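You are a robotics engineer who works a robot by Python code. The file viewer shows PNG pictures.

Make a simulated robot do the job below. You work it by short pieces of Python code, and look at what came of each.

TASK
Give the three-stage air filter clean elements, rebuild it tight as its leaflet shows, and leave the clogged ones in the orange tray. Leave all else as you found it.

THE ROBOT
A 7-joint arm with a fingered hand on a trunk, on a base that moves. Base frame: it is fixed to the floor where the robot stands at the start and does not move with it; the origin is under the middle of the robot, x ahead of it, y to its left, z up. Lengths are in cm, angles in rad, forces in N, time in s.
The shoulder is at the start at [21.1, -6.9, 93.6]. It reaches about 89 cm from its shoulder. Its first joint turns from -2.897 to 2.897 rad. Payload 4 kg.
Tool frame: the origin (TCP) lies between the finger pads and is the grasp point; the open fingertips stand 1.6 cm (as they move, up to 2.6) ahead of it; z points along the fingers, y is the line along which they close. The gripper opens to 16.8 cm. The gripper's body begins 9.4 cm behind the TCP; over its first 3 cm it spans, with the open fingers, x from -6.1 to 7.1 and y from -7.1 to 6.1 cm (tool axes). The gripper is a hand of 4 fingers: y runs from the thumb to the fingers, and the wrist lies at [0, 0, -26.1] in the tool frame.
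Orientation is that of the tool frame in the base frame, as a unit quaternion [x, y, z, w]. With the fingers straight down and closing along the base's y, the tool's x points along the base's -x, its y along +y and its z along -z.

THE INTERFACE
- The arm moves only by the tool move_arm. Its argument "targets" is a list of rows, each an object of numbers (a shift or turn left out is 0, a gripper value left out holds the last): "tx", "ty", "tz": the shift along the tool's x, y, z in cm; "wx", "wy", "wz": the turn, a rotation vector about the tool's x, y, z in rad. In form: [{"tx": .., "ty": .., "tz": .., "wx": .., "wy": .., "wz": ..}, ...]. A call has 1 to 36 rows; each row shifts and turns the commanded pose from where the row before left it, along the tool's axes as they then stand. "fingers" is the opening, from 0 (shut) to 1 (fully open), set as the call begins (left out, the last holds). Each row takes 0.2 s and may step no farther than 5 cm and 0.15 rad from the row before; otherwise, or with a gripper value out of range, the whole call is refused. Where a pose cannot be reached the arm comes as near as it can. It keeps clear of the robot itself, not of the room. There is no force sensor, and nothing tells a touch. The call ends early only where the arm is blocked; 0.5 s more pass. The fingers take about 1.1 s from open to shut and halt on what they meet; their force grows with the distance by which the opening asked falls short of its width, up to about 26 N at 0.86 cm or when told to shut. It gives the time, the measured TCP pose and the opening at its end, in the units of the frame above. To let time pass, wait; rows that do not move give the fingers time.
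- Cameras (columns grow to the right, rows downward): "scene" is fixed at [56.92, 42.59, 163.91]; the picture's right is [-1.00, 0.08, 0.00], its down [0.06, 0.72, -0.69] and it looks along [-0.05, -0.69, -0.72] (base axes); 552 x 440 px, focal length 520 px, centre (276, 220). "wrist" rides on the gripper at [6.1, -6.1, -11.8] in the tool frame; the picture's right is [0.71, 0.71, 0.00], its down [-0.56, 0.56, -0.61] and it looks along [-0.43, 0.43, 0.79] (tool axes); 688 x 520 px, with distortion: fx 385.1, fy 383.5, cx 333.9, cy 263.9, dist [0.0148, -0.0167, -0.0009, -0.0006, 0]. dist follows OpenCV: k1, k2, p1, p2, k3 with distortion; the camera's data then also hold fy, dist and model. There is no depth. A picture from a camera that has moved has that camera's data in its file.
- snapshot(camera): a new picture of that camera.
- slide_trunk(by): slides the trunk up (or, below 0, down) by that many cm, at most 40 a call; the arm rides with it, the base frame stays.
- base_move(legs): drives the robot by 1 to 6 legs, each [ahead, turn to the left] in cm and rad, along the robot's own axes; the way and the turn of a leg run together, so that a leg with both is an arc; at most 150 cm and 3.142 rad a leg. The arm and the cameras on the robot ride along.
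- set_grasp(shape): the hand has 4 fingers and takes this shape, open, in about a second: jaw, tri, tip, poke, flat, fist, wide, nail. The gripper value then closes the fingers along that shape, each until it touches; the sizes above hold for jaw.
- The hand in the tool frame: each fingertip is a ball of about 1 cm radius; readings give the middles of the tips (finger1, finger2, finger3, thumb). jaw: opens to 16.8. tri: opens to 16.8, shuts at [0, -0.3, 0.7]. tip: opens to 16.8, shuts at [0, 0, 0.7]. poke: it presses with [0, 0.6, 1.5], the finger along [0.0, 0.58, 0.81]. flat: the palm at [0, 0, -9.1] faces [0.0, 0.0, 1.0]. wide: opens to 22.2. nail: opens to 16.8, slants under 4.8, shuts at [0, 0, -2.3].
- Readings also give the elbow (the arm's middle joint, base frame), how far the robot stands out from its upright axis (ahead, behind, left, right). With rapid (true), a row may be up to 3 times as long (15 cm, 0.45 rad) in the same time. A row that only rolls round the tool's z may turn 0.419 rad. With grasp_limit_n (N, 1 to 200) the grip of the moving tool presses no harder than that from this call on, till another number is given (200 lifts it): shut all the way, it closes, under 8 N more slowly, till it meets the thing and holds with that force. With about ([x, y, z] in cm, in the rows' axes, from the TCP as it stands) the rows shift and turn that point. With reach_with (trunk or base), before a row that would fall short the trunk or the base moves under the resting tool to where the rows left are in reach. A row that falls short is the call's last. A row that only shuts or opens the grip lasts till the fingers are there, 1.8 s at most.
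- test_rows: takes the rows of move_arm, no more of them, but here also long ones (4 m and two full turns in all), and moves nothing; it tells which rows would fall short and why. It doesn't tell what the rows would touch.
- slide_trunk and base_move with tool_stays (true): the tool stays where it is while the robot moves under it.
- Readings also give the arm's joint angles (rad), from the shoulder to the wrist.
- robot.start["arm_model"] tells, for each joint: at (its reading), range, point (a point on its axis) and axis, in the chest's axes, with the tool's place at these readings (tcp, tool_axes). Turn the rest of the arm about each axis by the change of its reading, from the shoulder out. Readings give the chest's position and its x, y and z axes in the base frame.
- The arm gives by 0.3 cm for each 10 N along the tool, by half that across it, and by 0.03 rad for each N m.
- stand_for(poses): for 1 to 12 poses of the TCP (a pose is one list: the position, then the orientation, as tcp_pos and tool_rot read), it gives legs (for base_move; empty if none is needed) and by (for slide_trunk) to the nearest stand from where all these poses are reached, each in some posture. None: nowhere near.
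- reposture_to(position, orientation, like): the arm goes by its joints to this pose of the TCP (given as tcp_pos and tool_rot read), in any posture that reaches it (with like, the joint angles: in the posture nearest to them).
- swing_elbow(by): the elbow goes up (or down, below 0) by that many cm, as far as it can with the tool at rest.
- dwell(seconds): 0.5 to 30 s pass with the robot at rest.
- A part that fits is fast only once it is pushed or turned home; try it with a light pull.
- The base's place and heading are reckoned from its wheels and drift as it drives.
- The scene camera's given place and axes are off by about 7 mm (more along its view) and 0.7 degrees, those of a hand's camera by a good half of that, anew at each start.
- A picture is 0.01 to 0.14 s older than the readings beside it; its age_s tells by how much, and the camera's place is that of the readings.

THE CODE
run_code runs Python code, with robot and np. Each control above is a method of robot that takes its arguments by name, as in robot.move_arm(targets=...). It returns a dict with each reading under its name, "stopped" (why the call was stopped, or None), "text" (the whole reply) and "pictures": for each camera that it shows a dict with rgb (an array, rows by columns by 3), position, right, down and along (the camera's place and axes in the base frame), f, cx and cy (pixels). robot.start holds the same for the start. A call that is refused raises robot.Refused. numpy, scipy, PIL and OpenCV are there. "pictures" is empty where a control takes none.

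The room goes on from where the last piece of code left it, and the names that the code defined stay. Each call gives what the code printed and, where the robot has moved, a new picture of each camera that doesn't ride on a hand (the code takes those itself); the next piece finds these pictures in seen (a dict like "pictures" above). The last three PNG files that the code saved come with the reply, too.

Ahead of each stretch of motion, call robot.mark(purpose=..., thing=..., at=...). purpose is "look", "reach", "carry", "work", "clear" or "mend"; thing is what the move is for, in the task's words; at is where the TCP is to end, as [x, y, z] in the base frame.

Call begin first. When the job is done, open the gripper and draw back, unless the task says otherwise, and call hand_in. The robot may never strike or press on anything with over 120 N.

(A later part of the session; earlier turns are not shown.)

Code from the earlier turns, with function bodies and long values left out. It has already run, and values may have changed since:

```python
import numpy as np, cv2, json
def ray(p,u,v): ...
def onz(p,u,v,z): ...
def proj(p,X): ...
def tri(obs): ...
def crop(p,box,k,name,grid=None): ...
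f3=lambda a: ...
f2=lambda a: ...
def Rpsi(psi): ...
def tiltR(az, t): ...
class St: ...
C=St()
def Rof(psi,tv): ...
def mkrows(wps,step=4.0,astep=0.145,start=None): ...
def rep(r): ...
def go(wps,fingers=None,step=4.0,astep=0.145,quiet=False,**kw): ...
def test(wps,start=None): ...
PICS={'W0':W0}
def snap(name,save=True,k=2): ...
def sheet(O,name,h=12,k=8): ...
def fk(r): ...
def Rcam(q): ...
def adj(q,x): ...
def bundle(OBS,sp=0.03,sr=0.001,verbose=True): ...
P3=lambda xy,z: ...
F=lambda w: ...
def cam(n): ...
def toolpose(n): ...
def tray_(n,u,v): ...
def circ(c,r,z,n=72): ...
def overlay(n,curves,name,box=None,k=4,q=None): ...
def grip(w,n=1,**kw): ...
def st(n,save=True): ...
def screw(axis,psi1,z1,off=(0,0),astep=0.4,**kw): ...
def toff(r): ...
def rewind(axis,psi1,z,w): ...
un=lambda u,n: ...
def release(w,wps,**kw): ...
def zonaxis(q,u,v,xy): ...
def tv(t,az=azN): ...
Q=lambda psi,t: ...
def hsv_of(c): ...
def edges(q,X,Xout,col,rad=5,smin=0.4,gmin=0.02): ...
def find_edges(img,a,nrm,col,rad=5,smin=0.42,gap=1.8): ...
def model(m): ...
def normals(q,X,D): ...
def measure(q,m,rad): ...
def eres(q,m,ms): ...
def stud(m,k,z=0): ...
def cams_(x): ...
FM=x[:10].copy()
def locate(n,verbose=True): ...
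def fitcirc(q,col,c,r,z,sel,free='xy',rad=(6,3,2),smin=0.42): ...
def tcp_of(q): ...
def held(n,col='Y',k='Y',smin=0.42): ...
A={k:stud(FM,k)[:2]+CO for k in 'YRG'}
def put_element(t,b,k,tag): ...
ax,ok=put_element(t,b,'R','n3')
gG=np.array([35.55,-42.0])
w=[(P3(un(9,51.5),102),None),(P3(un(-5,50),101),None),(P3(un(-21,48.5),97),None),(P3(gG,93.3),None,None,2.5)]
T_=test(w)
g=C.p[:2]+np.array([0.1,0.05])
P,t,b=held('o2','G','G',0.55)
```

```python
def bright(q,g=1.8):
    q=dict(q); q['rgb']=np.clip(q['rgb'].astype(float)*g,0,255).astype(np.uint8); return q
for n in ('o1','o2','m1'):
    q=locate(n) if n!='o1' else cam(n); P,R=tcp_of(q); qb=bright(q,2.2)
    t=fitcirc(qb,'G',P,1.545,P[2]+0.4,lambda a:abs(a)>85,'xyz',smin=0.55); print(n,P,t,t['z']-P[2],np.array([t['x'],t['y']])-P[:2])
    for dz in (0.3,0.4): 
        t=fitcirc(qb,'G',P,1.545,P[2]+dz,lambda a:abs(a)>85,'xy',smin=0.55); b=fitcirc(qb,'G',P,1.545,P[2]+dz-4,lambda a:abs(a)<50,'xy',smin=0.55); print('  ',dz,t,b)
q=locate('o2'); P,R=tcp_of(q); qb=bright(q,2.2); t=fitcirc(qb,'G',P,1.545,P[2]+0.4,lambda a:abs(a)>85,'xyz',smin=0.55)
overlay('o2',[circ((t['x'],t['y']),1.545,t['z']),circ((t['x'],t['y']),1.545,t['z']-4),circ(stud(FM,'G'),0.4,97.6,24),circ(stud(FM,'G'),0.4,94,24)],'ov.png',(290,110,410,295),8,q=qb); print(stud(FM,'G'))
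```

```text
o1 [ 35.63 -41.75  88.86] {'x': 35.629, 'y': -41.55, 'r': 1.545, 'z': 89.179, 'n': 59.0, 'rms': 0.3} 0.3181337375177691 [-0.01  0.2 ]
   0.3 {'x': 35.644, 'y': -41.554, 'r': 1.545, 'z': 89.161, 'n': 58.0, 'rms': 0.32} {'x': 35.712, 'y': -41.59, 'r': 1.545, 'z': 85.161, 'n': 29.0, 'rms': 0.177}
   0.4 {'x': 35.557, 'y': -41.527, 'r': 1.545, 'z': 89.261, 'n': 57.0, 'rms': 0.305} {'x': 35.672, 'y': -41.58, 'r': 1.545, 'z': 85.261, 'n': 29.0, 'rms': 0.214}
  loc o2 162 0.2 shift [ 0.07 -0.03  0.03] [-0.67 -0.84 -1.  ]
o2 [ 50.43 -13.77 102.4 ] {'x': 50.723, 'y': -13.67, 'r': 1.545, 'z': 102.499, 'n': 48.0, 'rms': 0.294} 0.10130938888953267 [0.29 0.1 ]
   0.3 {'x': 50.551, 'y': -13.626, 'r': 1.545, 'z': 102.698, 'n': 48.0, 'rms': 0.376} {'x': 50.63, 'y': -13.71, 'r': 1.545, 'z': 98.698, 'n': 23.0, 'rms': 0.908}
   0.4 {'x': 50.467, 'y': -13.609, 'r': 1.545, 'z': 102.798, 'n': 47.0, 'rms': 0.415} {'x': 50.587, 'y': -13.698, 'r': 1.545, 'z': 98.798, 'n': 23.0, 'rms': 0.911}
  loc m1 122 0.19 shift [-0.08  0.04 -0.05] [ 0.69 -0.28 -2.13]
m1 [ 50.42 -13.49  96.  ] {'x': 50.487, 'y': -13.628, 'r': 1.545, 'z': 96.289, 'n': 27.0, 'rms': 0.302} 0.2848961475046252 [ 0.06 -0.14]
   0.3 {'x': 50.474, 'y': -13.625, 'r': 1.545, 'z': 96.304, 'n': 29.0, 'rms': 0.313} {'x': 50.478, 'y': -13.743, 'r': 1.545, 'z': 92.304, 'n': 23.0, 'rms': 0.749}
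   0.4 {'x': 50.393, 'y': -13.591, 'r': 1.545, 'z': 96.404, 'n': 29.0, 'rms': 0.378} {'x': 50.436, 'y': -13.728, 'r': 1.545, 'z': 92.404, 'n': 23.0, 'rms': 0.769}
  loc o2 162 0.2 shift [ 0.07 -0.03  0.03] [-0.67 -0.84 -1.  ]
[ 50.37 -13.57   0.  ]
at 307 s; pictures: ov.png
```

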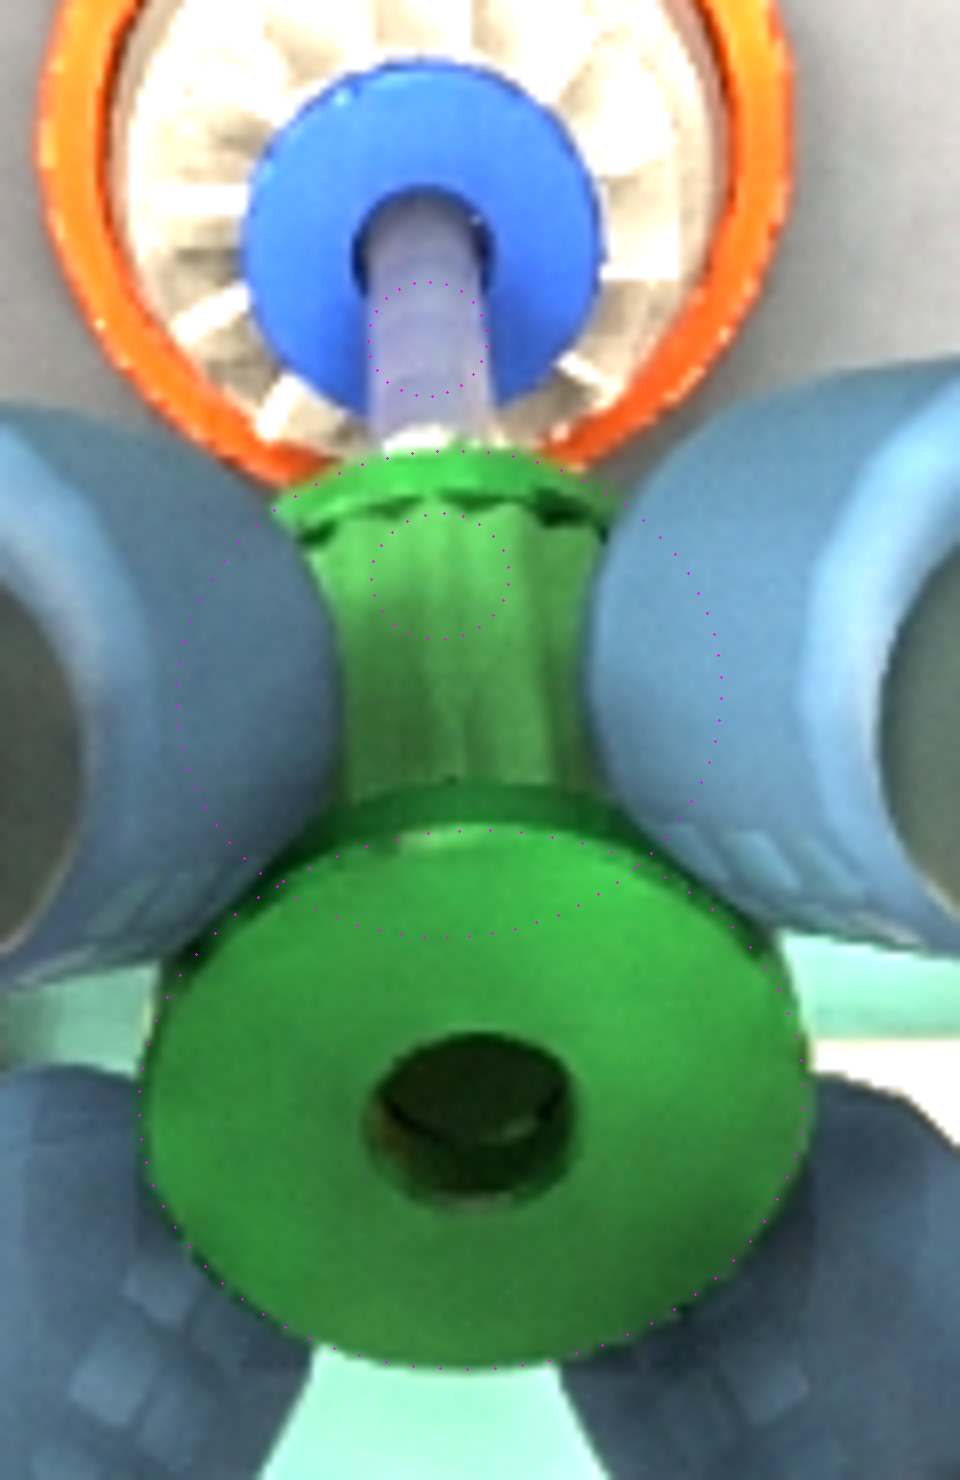

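```python
ax=C.p[:2]+np.array([-0.15,0.08])
r=go([(P3(ax,102.25),None),(P3(ax,100.95),None,None,0.35)]); st('o3')
q=locate('o3'); P,R=tcp_of(q); qb=bright(q,2.2); print(P,P-C.p)
print(fitcirc(qb,'G',P,1.545,P[2]+0.35,lambda a:abs(a)>85,'xy',smin=0.55),fitcirc(qb,'G',P,1.545,P[2]+0.35-4,lambda a:abs(a)<50,'xy',smin=0.55))
```

```text
t 309.0 tcp [50.22, -13.61, 100.65] err [-0.02  0.21 -0.3 ] rot err [0 4 0] psi 1.15 w 2.32 j [0.473, -0.129, -0.532, 2.196, -0.021, 1.48, -0.742] stop None
   o3 pose [ 50.16 -13.69 100.79] d [-0.07  0.13 -0.16] rot [ 2.22  1.3  -2.22]
  loc o3 156 0.2 shift [0.05 0.05 0.01] [ 0.   -0.5  -0.57]
[ 50.21 -13.64 100.8 ] [-0.03  0.17 -0.15]
{'x': 50.296, 'y': -13.489, 'r': 1.545, 'z': 101.154, 'n': 40.0, 'rms': 0.359} {'x': 50.285, 'y': -13.747, 'r': 1.545, 'z': 97.154, 'n': 5.0, 'rms': 0.314}
at 309 s; pictures: scene, o3.png
```

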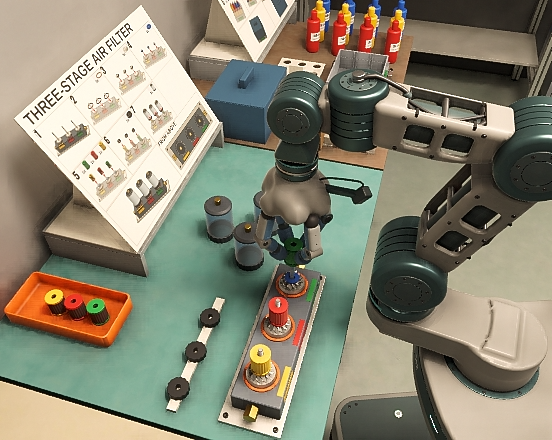

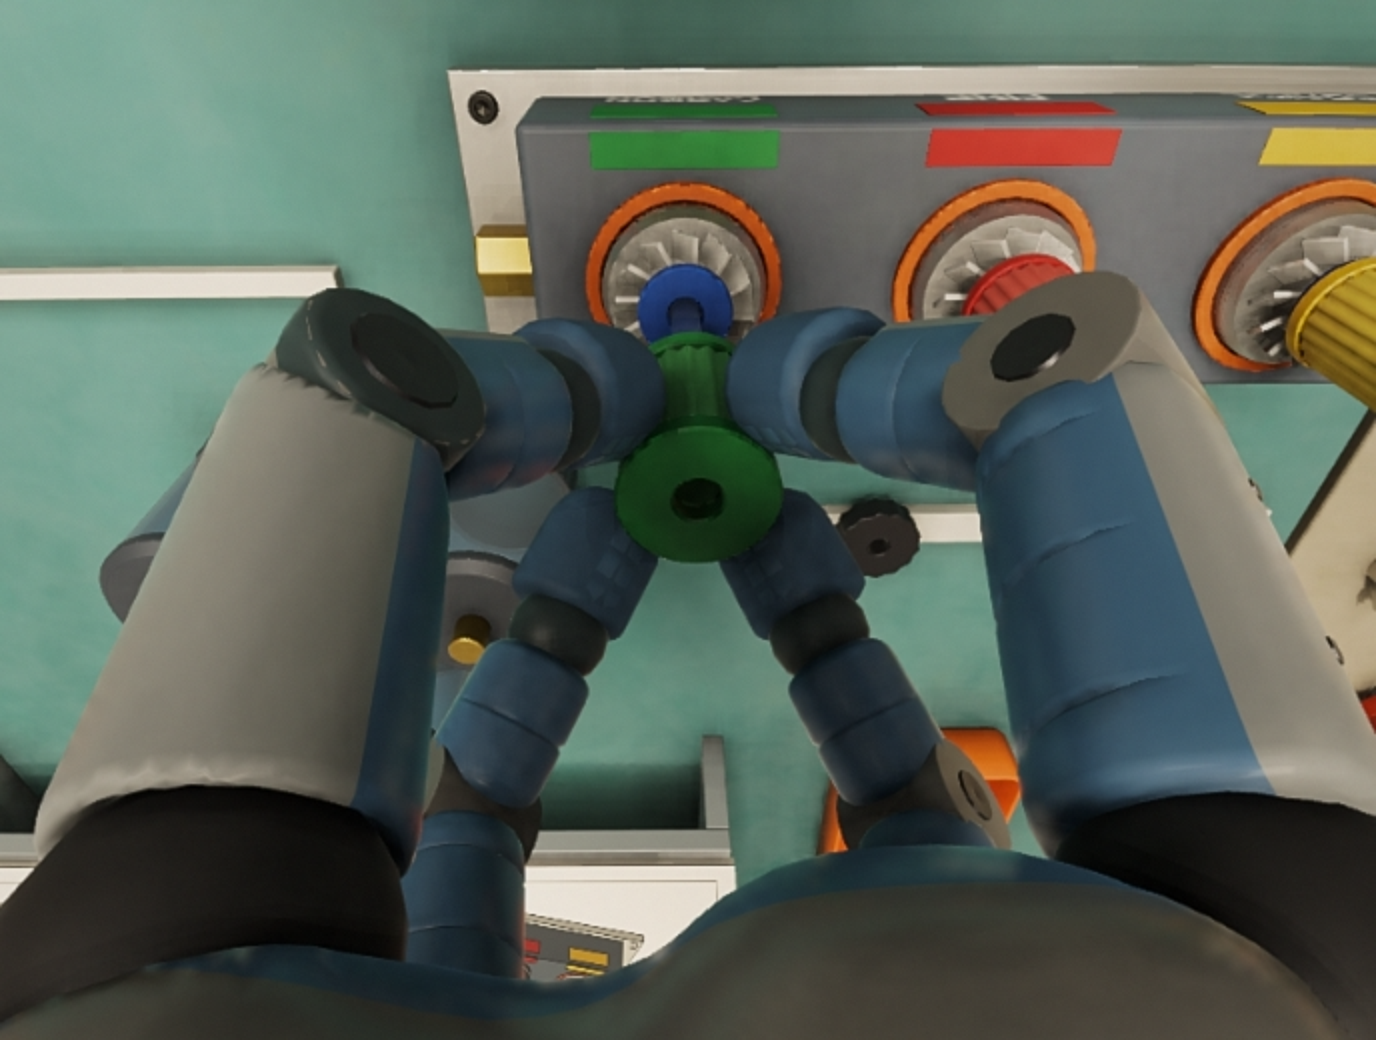

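```python
ax=ax+np.array([0.03,-0.04])
r=go([(P3(ax,98.3),None,None,0.9),(P3(ax,96.15),None,None,0.45)]); st('o4')
q=locate('o4'); P,R=tcp_of(q); print(P,P-C.p)
for k,uv in dict(G=(1037,67),).items(): print(k,onz(cam('j7'),f2(uv[0]),f2(uv[1]),87.3))
print('G',onz(cam('j6'),f2(946),f2(55),87.3),'R',onz(cam('j6'),f2(1301),f2(47),87.3))
for k,uv in dict(G=(291,264),R=(483,261),Y=(675,264)).items(): print(k,onz(cam('j3'),f2(uv[0]),f2(uv[1]),87.3))
```

```text
t 311.1 tcp [50.12, -13.64, 96.01] err [-0.15  0.22 -0.14] rot err [0 4 0] psi 1.15 w 2.33 j [0.475, -0.134, -0.522, 2.353, -0.007, 1.312, -0.75] stop None
   o4 pose [ 50.18 -13.59  96.07] d [-0.08  0.27 -0.08] rot [ 1.16  0.54 -1.76]
  loc o4 120 0.19 shift [-0.02 -0.09  0.04] [-0.44 -0.23 -0.04]
[ 50.17 -13.68  96.12] [-0.1   0.18 -0.03]
G [ 65.2  -10.08  87.3 ]
G [65.06 -9.97 87.3 ] R [67.36 -3.39 87.3 ]
G [ 64.93 -10.03  87.3 ]
R [67.25 -3.6  87.3 ]
Y [69.77  2.74 87.3 ]
at 311 s; pictures: scene, o4.png
```

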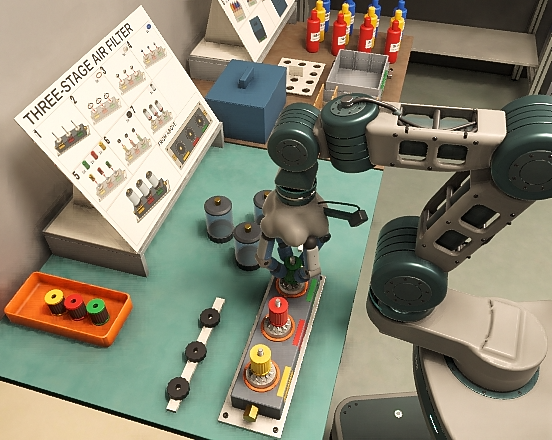

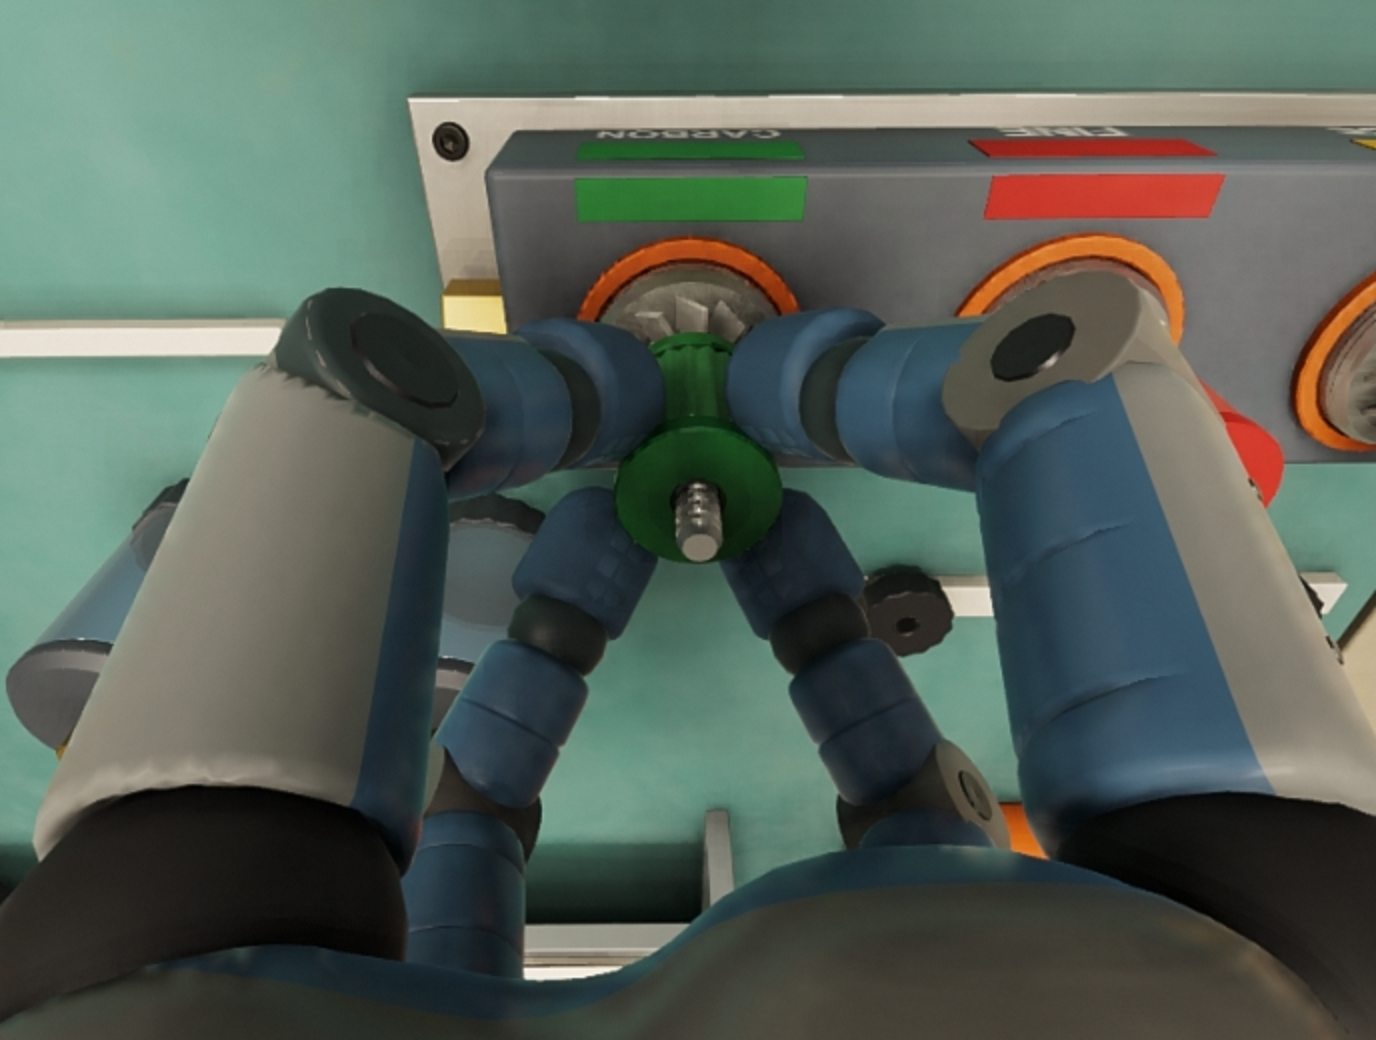

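```python
CO=np.array([0.05,-0.22])
NQ={'G':np.array([65.1,-10.05])+CO,'R':np.array([67.35,-3.5])+CO,'Y':np.array([69.85,2.75])+CO}
robot.mark(purpose='clear',thing='clean green element',at=list(P3(ax,101)))
release(4.6,[(P3(ax,101),None,None,2.4)],n=1)
robot.mark(purpose='reach',thing='nut of the carbon (green) stage',at=list(P3(NQ['G'],87.65)))
r=go([(P3(un(11,61),101),0.3),(P3(NQ['G'],96),-0.3),(P3(NQ['G'],91),-0.42,None,2.5)],astep=0.2,rapid=True); st('p0')
for k,(a,b) in dict(G=(-1.3,5.3),R=(-1.55,5.05),Y=(-1.75,4.85)).items():
    s_=stud(FM,k)[:2]; print(k,test([(P3(un(14,62),102),-0.8),(P3(s_,100.5),a),(P3(s_,98),a),(P3(s_,98),1.6),(P3(s_,98),b),(P3(s_,98),1.6),(P3(s_,98),a)])[:120])
```

```text
t 313.2 tcp [50.09, -13.64, 100.81] err [-0.18  0.22 -0.19] rot err [0 4 0] psi 1.15 w 4.71 j [0.475, -0.129, -0.536, 2.192, -0.021, 1.487, -0.74] stop None
t 315.7 tcp [65.0, -10.11, 90.6] err [-0.15  0.16 -0.4 ] rot err [-2  8 -7] psi -0.42 w 4.71 j [0.543, -0.496, 0.103, 1.96, 0.003, 1.086, -2.044] stop None
   p0 pose [ 65.05 -10.19  90.86] d [-0.1   0.08 -0.14] rot [-0.88  7.41  5.2 ]
G every row is in reach
fingertips at the last pose, as now bent (base frame): [[49.4, -16.4, 97.0], [47.1, -12.4, 97.0], 
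R every row is in reach
fingertips at the last pose, as now bent (base frame): [[53.3, -8.1, 97.0], [50.1, -4.8, 97.0], [5
Y every row is in reach
fingertips at the last pose, as now bent (base frame): [[57.2, 0.4, 97.0], [53.3, 2.9, 97.0], [56.
at 316 s; pictures: scene, p0.png
```

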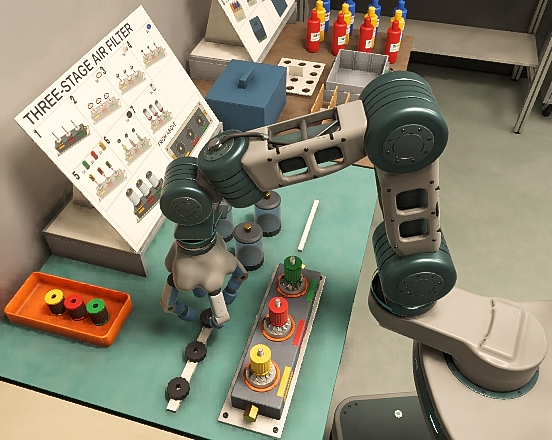

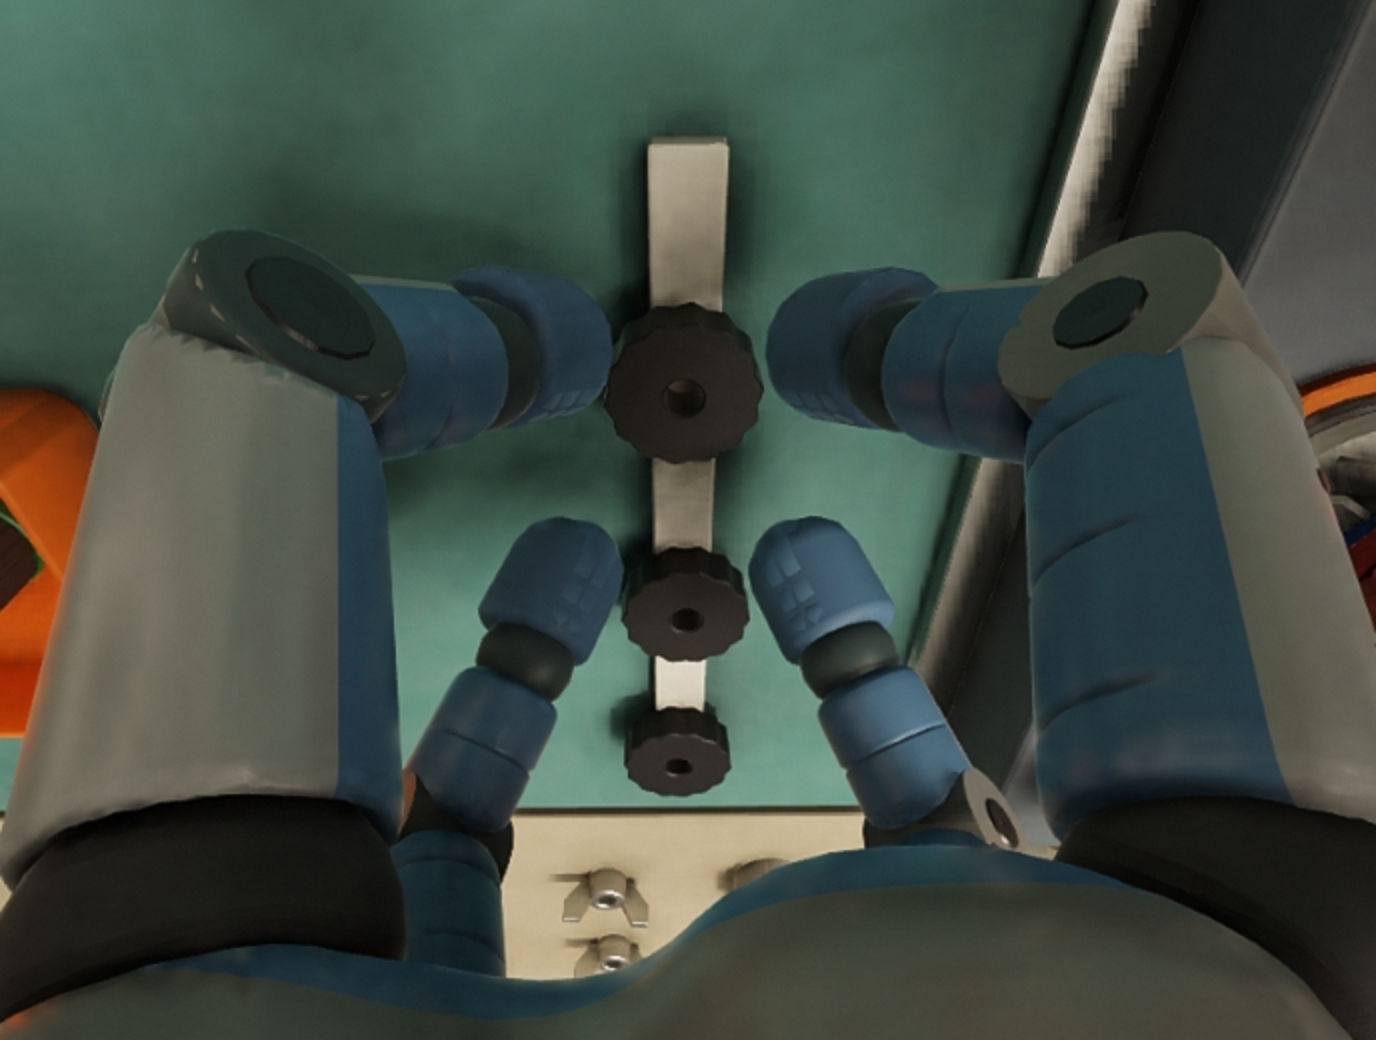

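```python
k=onz(cam('p0'),f2(684),f2(398),87.3); P,R=toolpose('p0'); print(k,k-P)
g=C.p[:2]+0.7*(k-P)[:2]
r=go([(P3(g,87.6),None,None,1.2)])
r=grip(0,grasp_limit_n=200); st('p1',False); print(toff(r))
A['G']=stud(FM,'G')[:2]+np.array([0.05,-0.2])
robot.mark(purpose='carry',thing='nut of the carbon (green) stage',at=list(P3(A['G'],98.2)))
r=go([(P3(g,90.5),None,None,1.5),(P3(un(12,62),100),-0.75),(P3(un(7,54.5),102),-1.15),(P3(A['G'],100.2),-1.25,None,1.5)]); st('p2')
q=locate('p2'); P,R=tcp_of(q); print(P,P-C.p,stud(FM,'G'))
crop(bright(PICS['p2'],2.0),(285,150,405,295),9,'c.png',10)
```

```text
[ 65.05 -10.11  87.3 ] [-0.    0.08 -3.56]
t 316.7 tcp [65.01, -10.08, 87.38] err [-0.14  0.13 -0.22] rot err [-1  6 -3] psi -0.42 w 4.71 j [0.545, -0.501, 0.157, 2.018, 0.002, 0.972, -2.037] stop None
t 317.8 tcp [65.01, -10.09, 87.37] err [-0.14  0.12 -0.23] rot err [-3  5 -3] psi -0.42 w 3.11 j [0.545, -0.501, 0.155, 2.019, 0.002, 0.972, -2.037] stop None
  tips [[2.5, 0.02, 0.74], [0.0, 2.43, 0.68], [-2.51, 0.04, 0.63], [-0.02, -2.52, 0.66]]
   p1 pose [ 65.11 -10.04  87.4 ] d [-0.04  0.17 -0.2 ] rot [0.19 5.84 3.2 ]
[-0.   -0.04]
t 320.5 tcp [50.12, -13.39, 99.98] err [-0.3   0.38 -0.22] rot err [-6  1 -3] psi -1.25 w 3.16 j [0.815, -0.75, -0.429, 2.149, 0.003, 1.428, -2.892] stop None
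   p2 pose [ 50.29 -13.4  100.15] d [-0.12  0.37 -0.05] rot [0.3  7.15 2.07]
  loc p2 37 0.25 shift [ 0.01 -0.11 -0.01] [-0.08  1.47 -1.35]
[ 50.29 -13.52 100.14] [-0.13  0.25 -0.06] [ 50.37 -13.57   0.  ]
at 321 s; pictures: scene, p2.png, c.png
```

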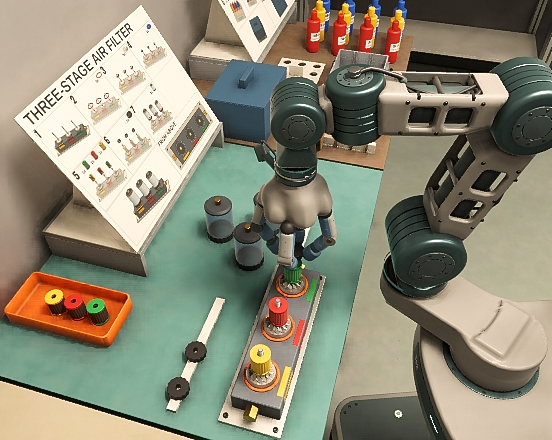

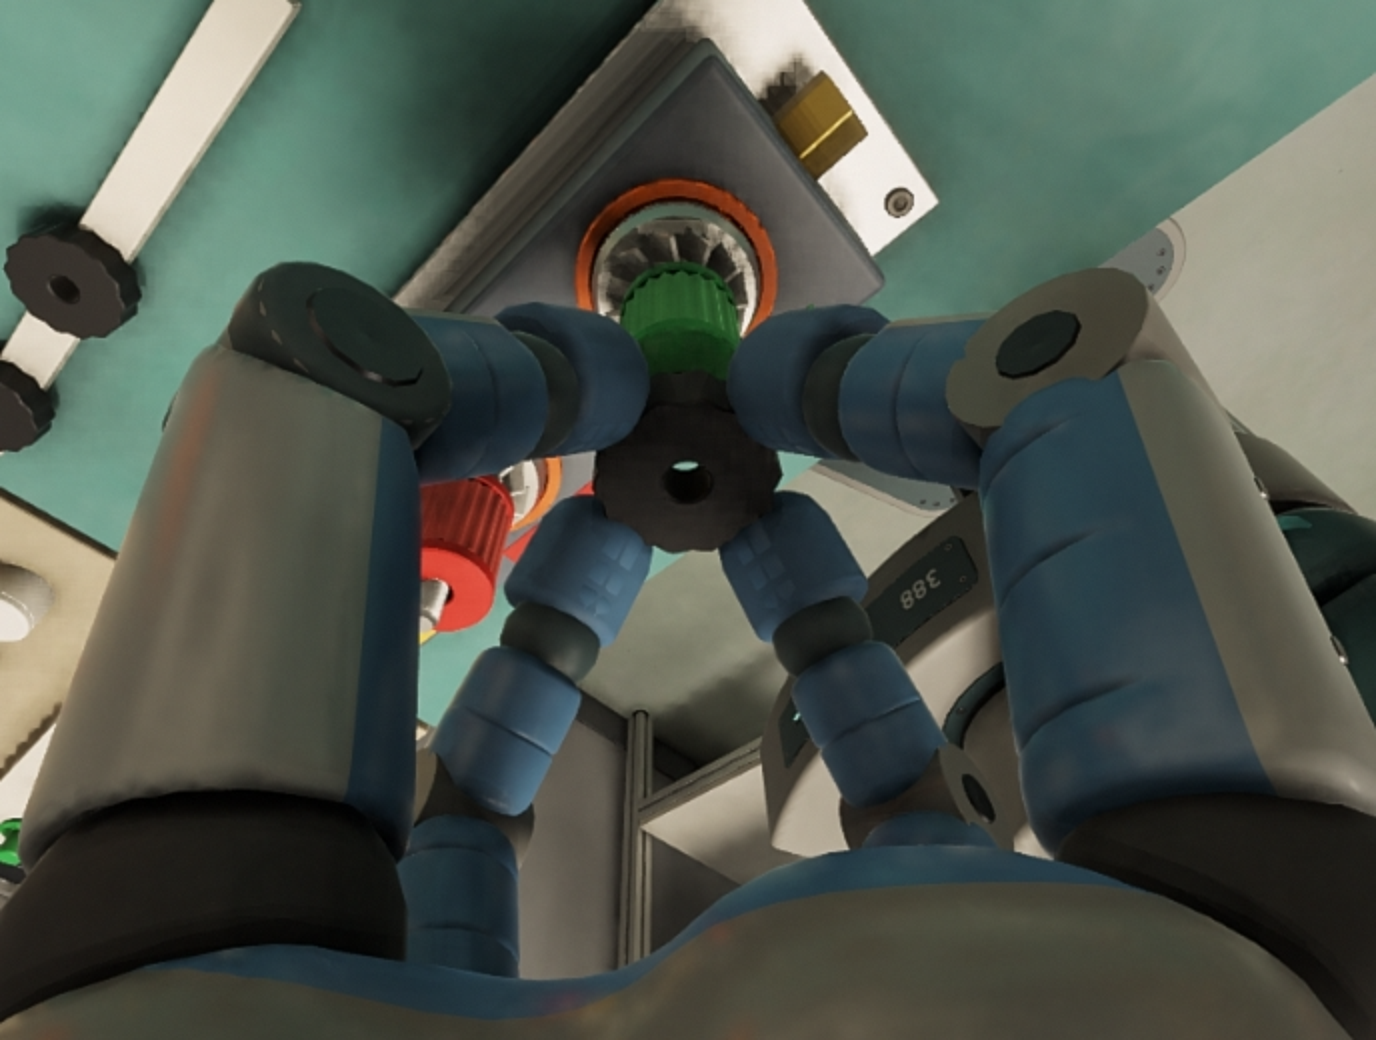

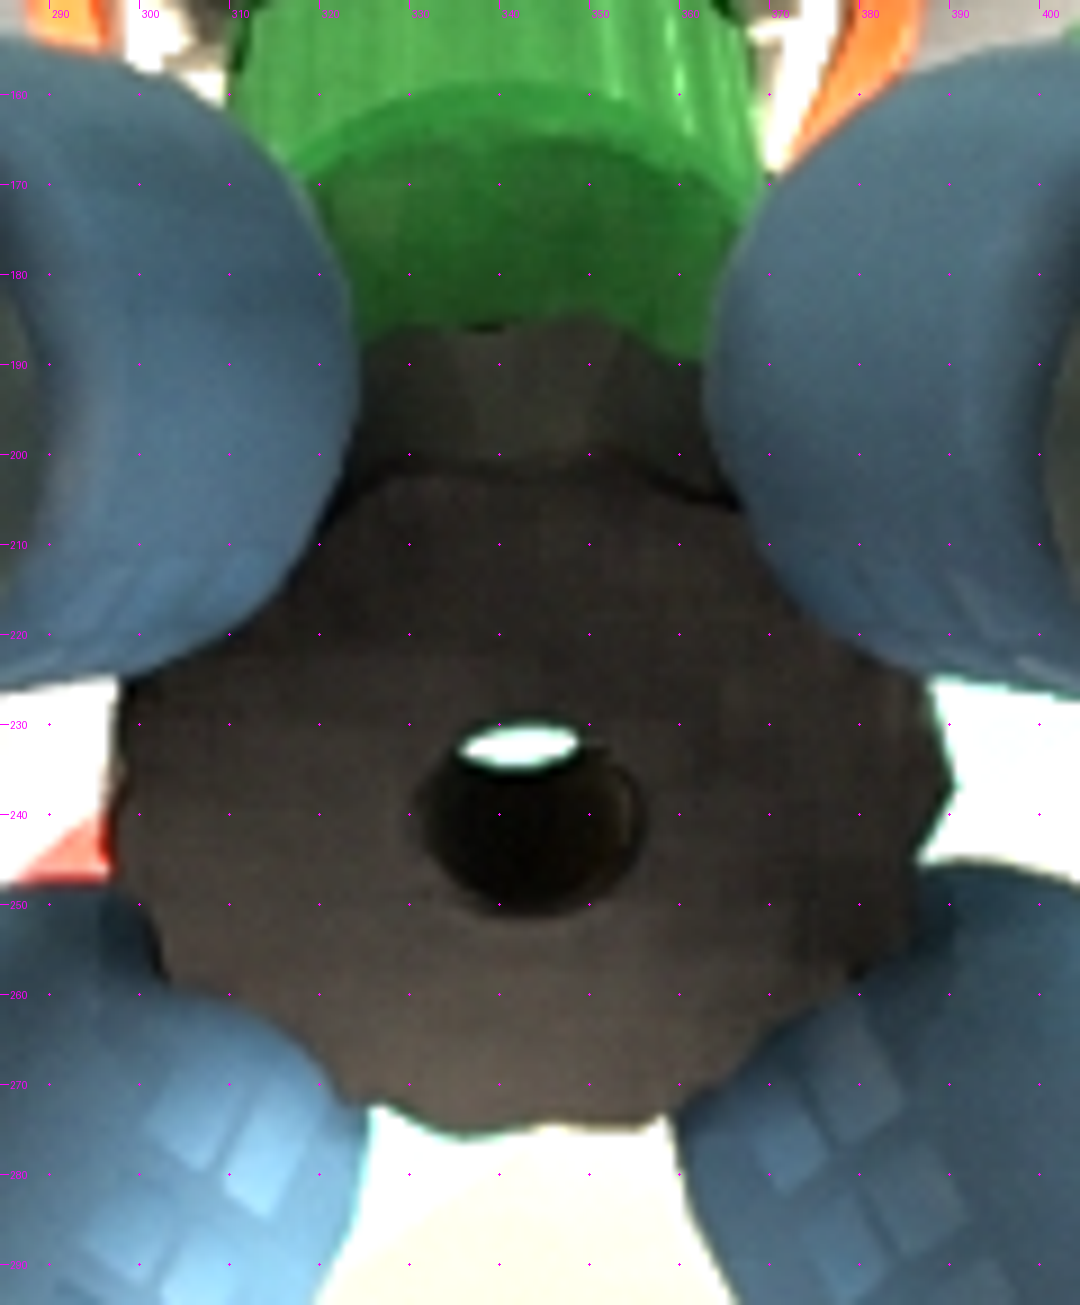

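```python
def dia(q,a,b,z): return np.linalg.norm(onz(q,*a,z)-onz(q,*b,z))
q=locate('f4'); print('ref dia',[ (z,dia(q,(f2(591),f2(490)),(f2(781),f2(487)),z)) for z in (97.6,97.7,97.8)], zonaxis(q,f2(686),f2(492),stud(FM,'G')[:2]))
q=locate('i3'); print('ref dia',[ (z,dia(q,(f2(591),f2(477)),(f2(780),f2(480)),z)) for z in (97.6,97.7,97.8)], zonaxis(q,f2(687),f2(486),stud(FM,'Y')[:2]))
q=locate('p2'); P,R=tcp_of(q)
for h in (0.0,0.1,0.2,0.3):
    X=onz(q,343.3,240.5,P[2]-h); print(h,X,round(dia(q,(296.5,244),(390.5,237),P[2]-h),3),X[:2]-P[:2],stud(FM,'G')[:2]-X[:2])
print(fitcirc(q,'G',stud(FM,'G'),1.545,92.45,lambda a:abs(a)<60,'xy',smin=0.5))
```

```text
loc f4 101 0.21 shift [ 0.01 -0.02 -0.02] [-0.23 -0.83 -1.13]
ref dia [(97.6, np.float64(3.5435847540364636)), (97.7, np.float64(3.513551362691047)), (97.8, np.float64(3.4835179713456377))] [ 50.39 -13.55  97.75]
  loc i3 77 0.51 shift [ 0.04 -0.16  0.01] [-1.27 -0.51  0.96]
ref dia [(97.6, np.float64(3.53489900392108)), (97.7, np.float64(3.5051870642087057)), (97.8, np.float64(3.475475124496337))] [56.71  3.28 97.75]
  loc p2 37 0.25 shift [ 0.01 -0.11 -0.01] [-0.08  1.47 -1.35]
0.0 [ 50.32 -13.61 100.14] 3.482 [ 0.03 -0.09] [0.05 0.04]
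0.1 [ 50.29 -13.55 100.04] 3.512 [-0.   -0.03] [ 0.08 -0.02]
0.2 [ 50.25 -13.49  99.94] 3.542 [-0.03  0.03] [ 0.11 -0.08]
0.3 [ 50.22 -13.43  99.84] 3.571 [-0.07  0.09] [ 0.15 -0.14]
{'x': 50.196, 'y': -13.365, 'r': 1.545, 'z': 92.45, 'n': 26.0, 'rms': 0.708}
at 321 s; pictures: none, as the robot has not moved
```

```python
ax=C.p[:2]+np.array([0.06,0.0])
r=go([(P3(ax,99.5),None),(P3(ax,98.5),None,None,0.3)]); st('p3')
q=locate('p3'); P,R=tcp_of(q); print(P,P-C.p)
```

```text
t 321.8 tcp [50.3, -13.5, 98.24] err [-0.18  0.27 -0.26] rot err [-6  1 -1] psi -1.25 w 3.16 j [0.82, -0.75, -0.415, 2.199, 0.003, 1.367, -2.892] stop None
   p3 pose [ 50.27 -13.59  98.3 ] d [-0.2   0.18 -0.2 ] rot [-0.17  8.48  1.01]
  loc p3 32 0.5 shift [ 0.11 -0.04  0.05] [-0.55 -0.14 -1.74]
[ 50.39 -13.63  98.35] [-0.09  0.14 -0.15]
at 322 s; pictures: scene, p3.png
```

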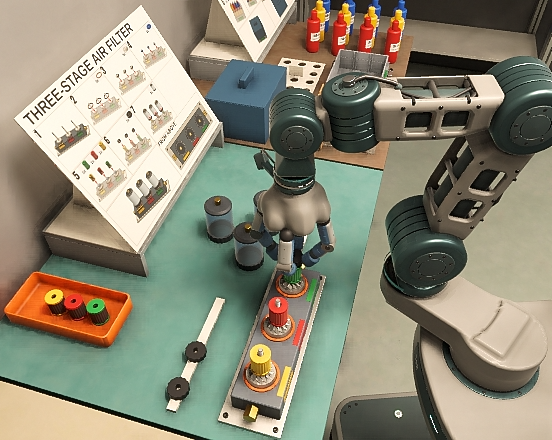

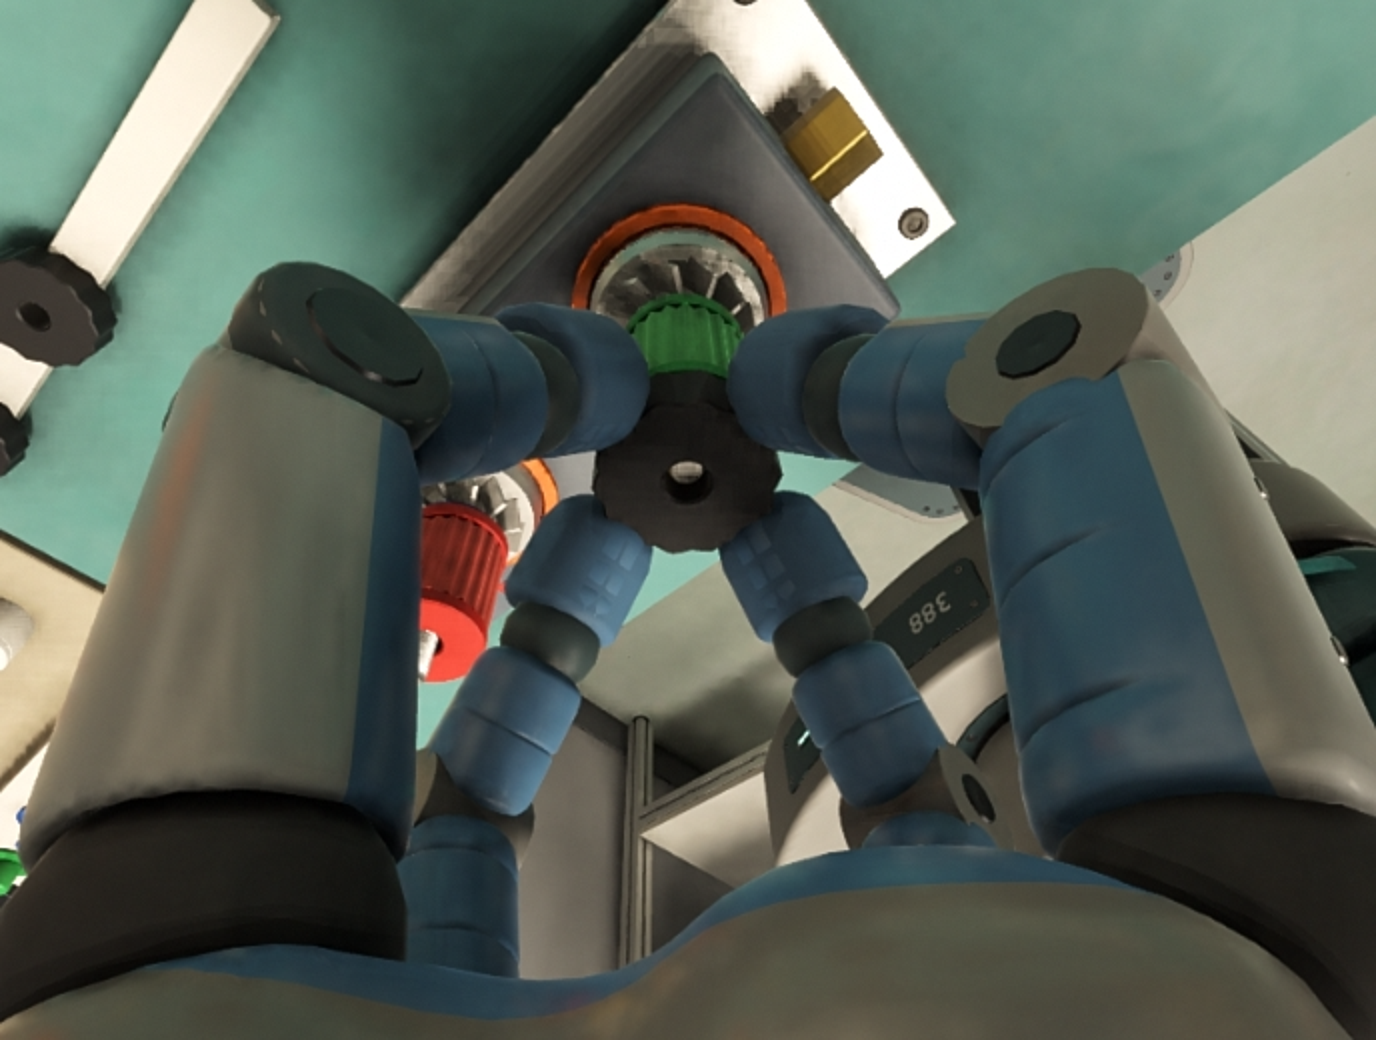

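```python
robot.mark(purpose='work',thing='nut of the carbon (green) stage',at=list(P3(ax,97.7)))
r=go([(P3(ax,98.0),None,None,0.25)]); st('p4',False); print(tcp_of(locate('p4'))[0])
r=screw(ax,-0.35,97.98,(0,0),astep=0.15)
r=screw(ax,5.15,97.88,(0,0),astep=0.3,rapid=True); st('p5'); print(tcp_of(locate('p5'))[0],r['fingertips'])
```

```text
t 322.7 tcp [50.23, -13.56, 98.03] err [-0.25  0.21  0.03] rot err [-4  2 -1] psi -1.25 w 3.13 j [0.82, -0.754, -0.417, 2.21, 0.005, 1.356, -2.89] stop None
   p4 pose [ 50.31 -13.56  98.07] d [-0.16  0.21  0.07] rot [-2.07  6.08  3.4 ]
  loc p4 33 0.56 shift [ 0.05 -0.03  0.07] [-1.19  0.03 -1.25]
[ 50.36 -13.58  98.15]
t 324.4 tcp [50.24, -13.53, 98.0] err [-0.24  0.24  0.02] rot err [-7  3 -2] psi -0.35 w 3.19 j [0.696, -0.538, -0.469, 2.248, -0.017, 1.368, -2.063] stop None
t 328.7 tcp [50.25, -13.53, 97.85] err [-0.23  0.24 -0.03] rot err [-4  2  2] psi 5.15 w 3.11 j [-0.173, 0.951, -0.347, 2.161, 0.028, 1.33, 2.777] stop None
   p5 pose [ 50.42 -13.51  97.99] d [-0.05  0.26  0.11] rot [-2.96  4.5  -0.94]
  loc p5 42 0.76 shift [-0.02 -0.05 -0.04] [ 0.02  3.05 -2.96]
[ 50.37 -13.57  97.95] [[2.26, -0.04, 0.63], [-0.01, 2.29, 0.71], [-2.37, -0.05, 0.49], [0.03, -2.38, 0.56]]
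at 329 s; pictures: scene, p5.png
```

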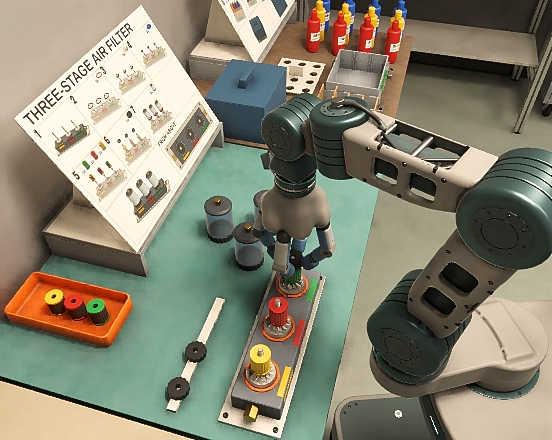

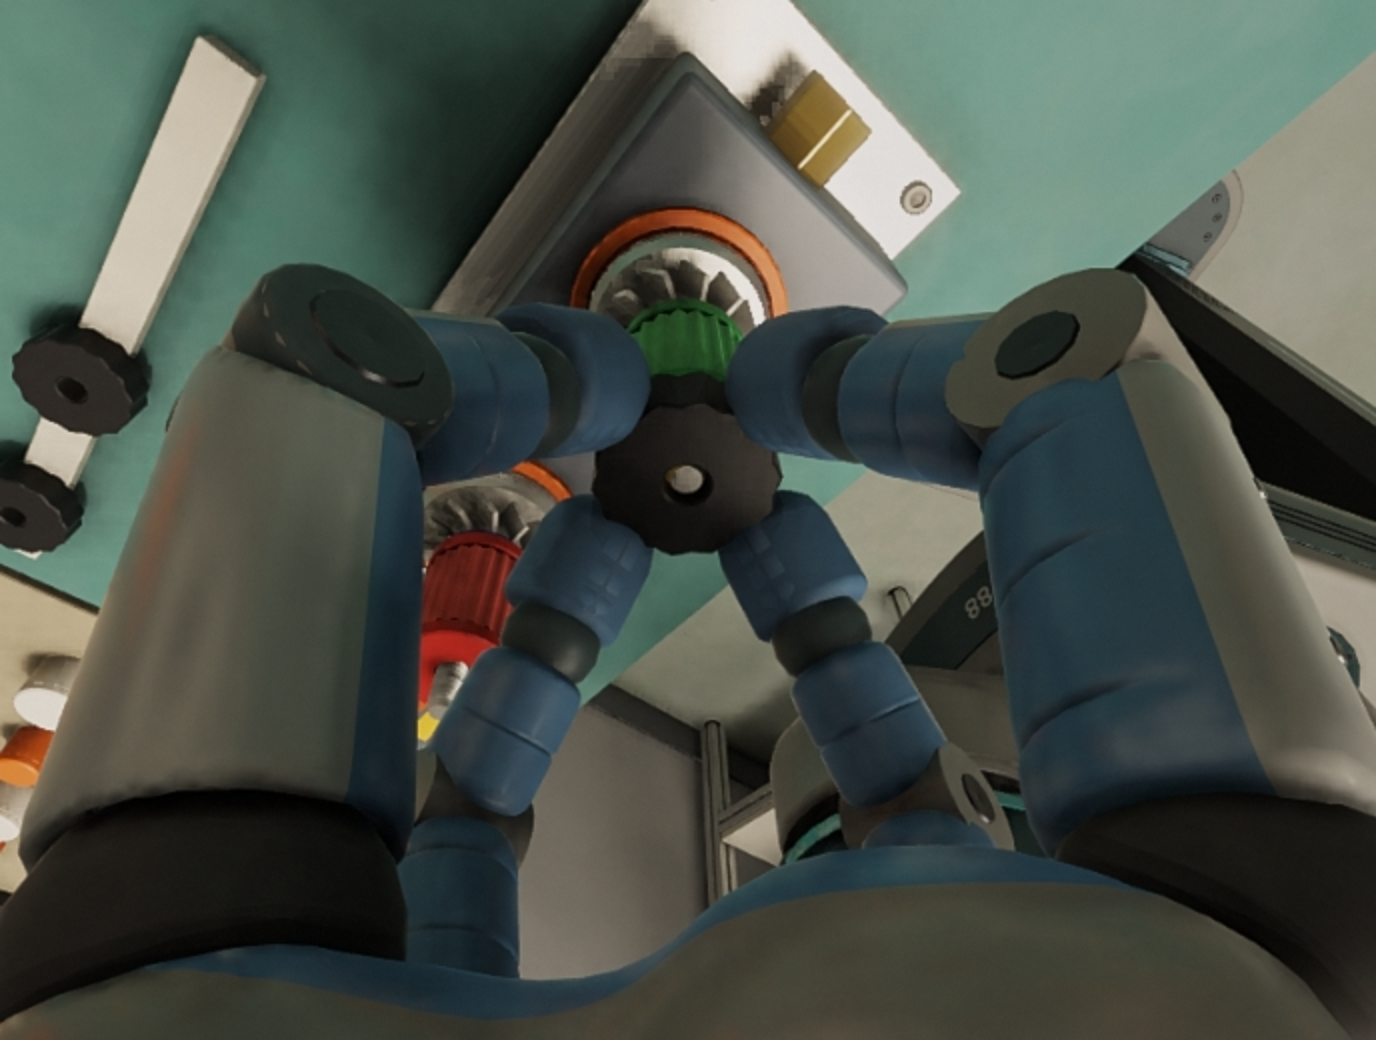

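```python
LB=2*np.pi/14
ax=np.array([50.45,-13.78])
rewind(ax,5.15-14*LB,98.0,4.5); r=grip(0)
r=screw(ax,5.3,97.8,(0,0),astep=0.3,rapid=True); st('p6',False); print(tcp_of(locate('p6'))[0])
rewind(ax,5.3-15*LB,97.9,4.5); r=grip(0); ps0=C.psi; tot=6.4+5.3-(5.15-14*LB); print('turned',tot,'three turns at',ps0+6*np.pi-tot)
r=screw(ax,ps0+6*np.pi-tot-0.7,97.72,(0,0),astep=0.3,rapid=True); st('p7'); print(tcp_of(locate('p7'))[0])
```

```text
t 333.4 tcp [50.32, -13.47, 97.65] err [-0.13  0.31 -0.35] rot err [-5  4  0] psi -1.13 w 4.65 j [0.803, -0.731, -0.422, 2.225, 0.01, 1.344, -2.786] stop None
t 335.2 tcp [50.35, -13.51, 97.62] err [-0.1   0.27 -0.38] rot err [-4  2  4] psi -1.13 w 3.26 j [0.801, -0.726, -0.422, 2.225, 0.003, 1.344, -2.779] stop None
  tips [[2.4, 0.1, 0.66], [0.0, 2.48, 0.6], [-2.33, -0.01, 0.58], [0.06, -2.26, 0.56]]
t 340.2 tcp [50.33, -13.51, 97.53] err [-0.12  0.27 -0.27] rot err [-1 -3  2] psi 5.30 w 3.23 j [-0.185, 0.988, -0.34, 2.168, -0.009, 1.316, 2.936] stop None
   p6 pose [ 50.43 -13.48  97.69] d [-0.02  0.3  -0.11] rot [ 1.83 -1.64  1.23]
  loc p6 47 0.32 shift [-0.01 -0.1  -0.07] [ 0.38 -0.74 -1.87]
[ 50.43 -13.59  97.62]
t 345.9 tcp [50.35, -13.46, 97.58] err [-0.1   0.32 -0.32] rot err [-1  7  0] psi -1.43 w 4.46 j [0.918, -0.913, -0.37, 2.189, 0.019, 1.325, -3.025] stop None
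t 347.0 tcp [50.36, -13.44, 97.53] err [-0.09  0.34 -0.37] rot err [-1  7  0] psi -1.43 w 3.01 j [0.918, -0.913, -0.37, 2.19, 0.019, 1.325, -3.023] stop None
  tips [[2.34, -0.01, 0.69], [0.01, 2.48, 0.73], [-2.35, 0.01, 0.73], [0.02, -2.42, 0.66]]
turned 12.833185307179585 three turns at 4.58438635666676
t 351.1 tcp [50.23, -13.62, 97.31] err [-0.22  0.16 -0.41] rot err [-1 -4  6] psi 3.88 w 3.11 j [0.101, 0.534, -0.471, 2.272, 0.005, 1.344, 1.681] stop None
   p7 pose [ 50.4  -13.53  97.44] d [-0.05  0.25 -0.28] rot [ 2.54  2.98 -5.5 ]
  loc p7 62 0.28 shift [0.02 0.01 0.02] [-0.53  1.28 -1.06]
[ 50.41 -13.54  97.46]
at 351 s; pictures: scene, p7.png
```

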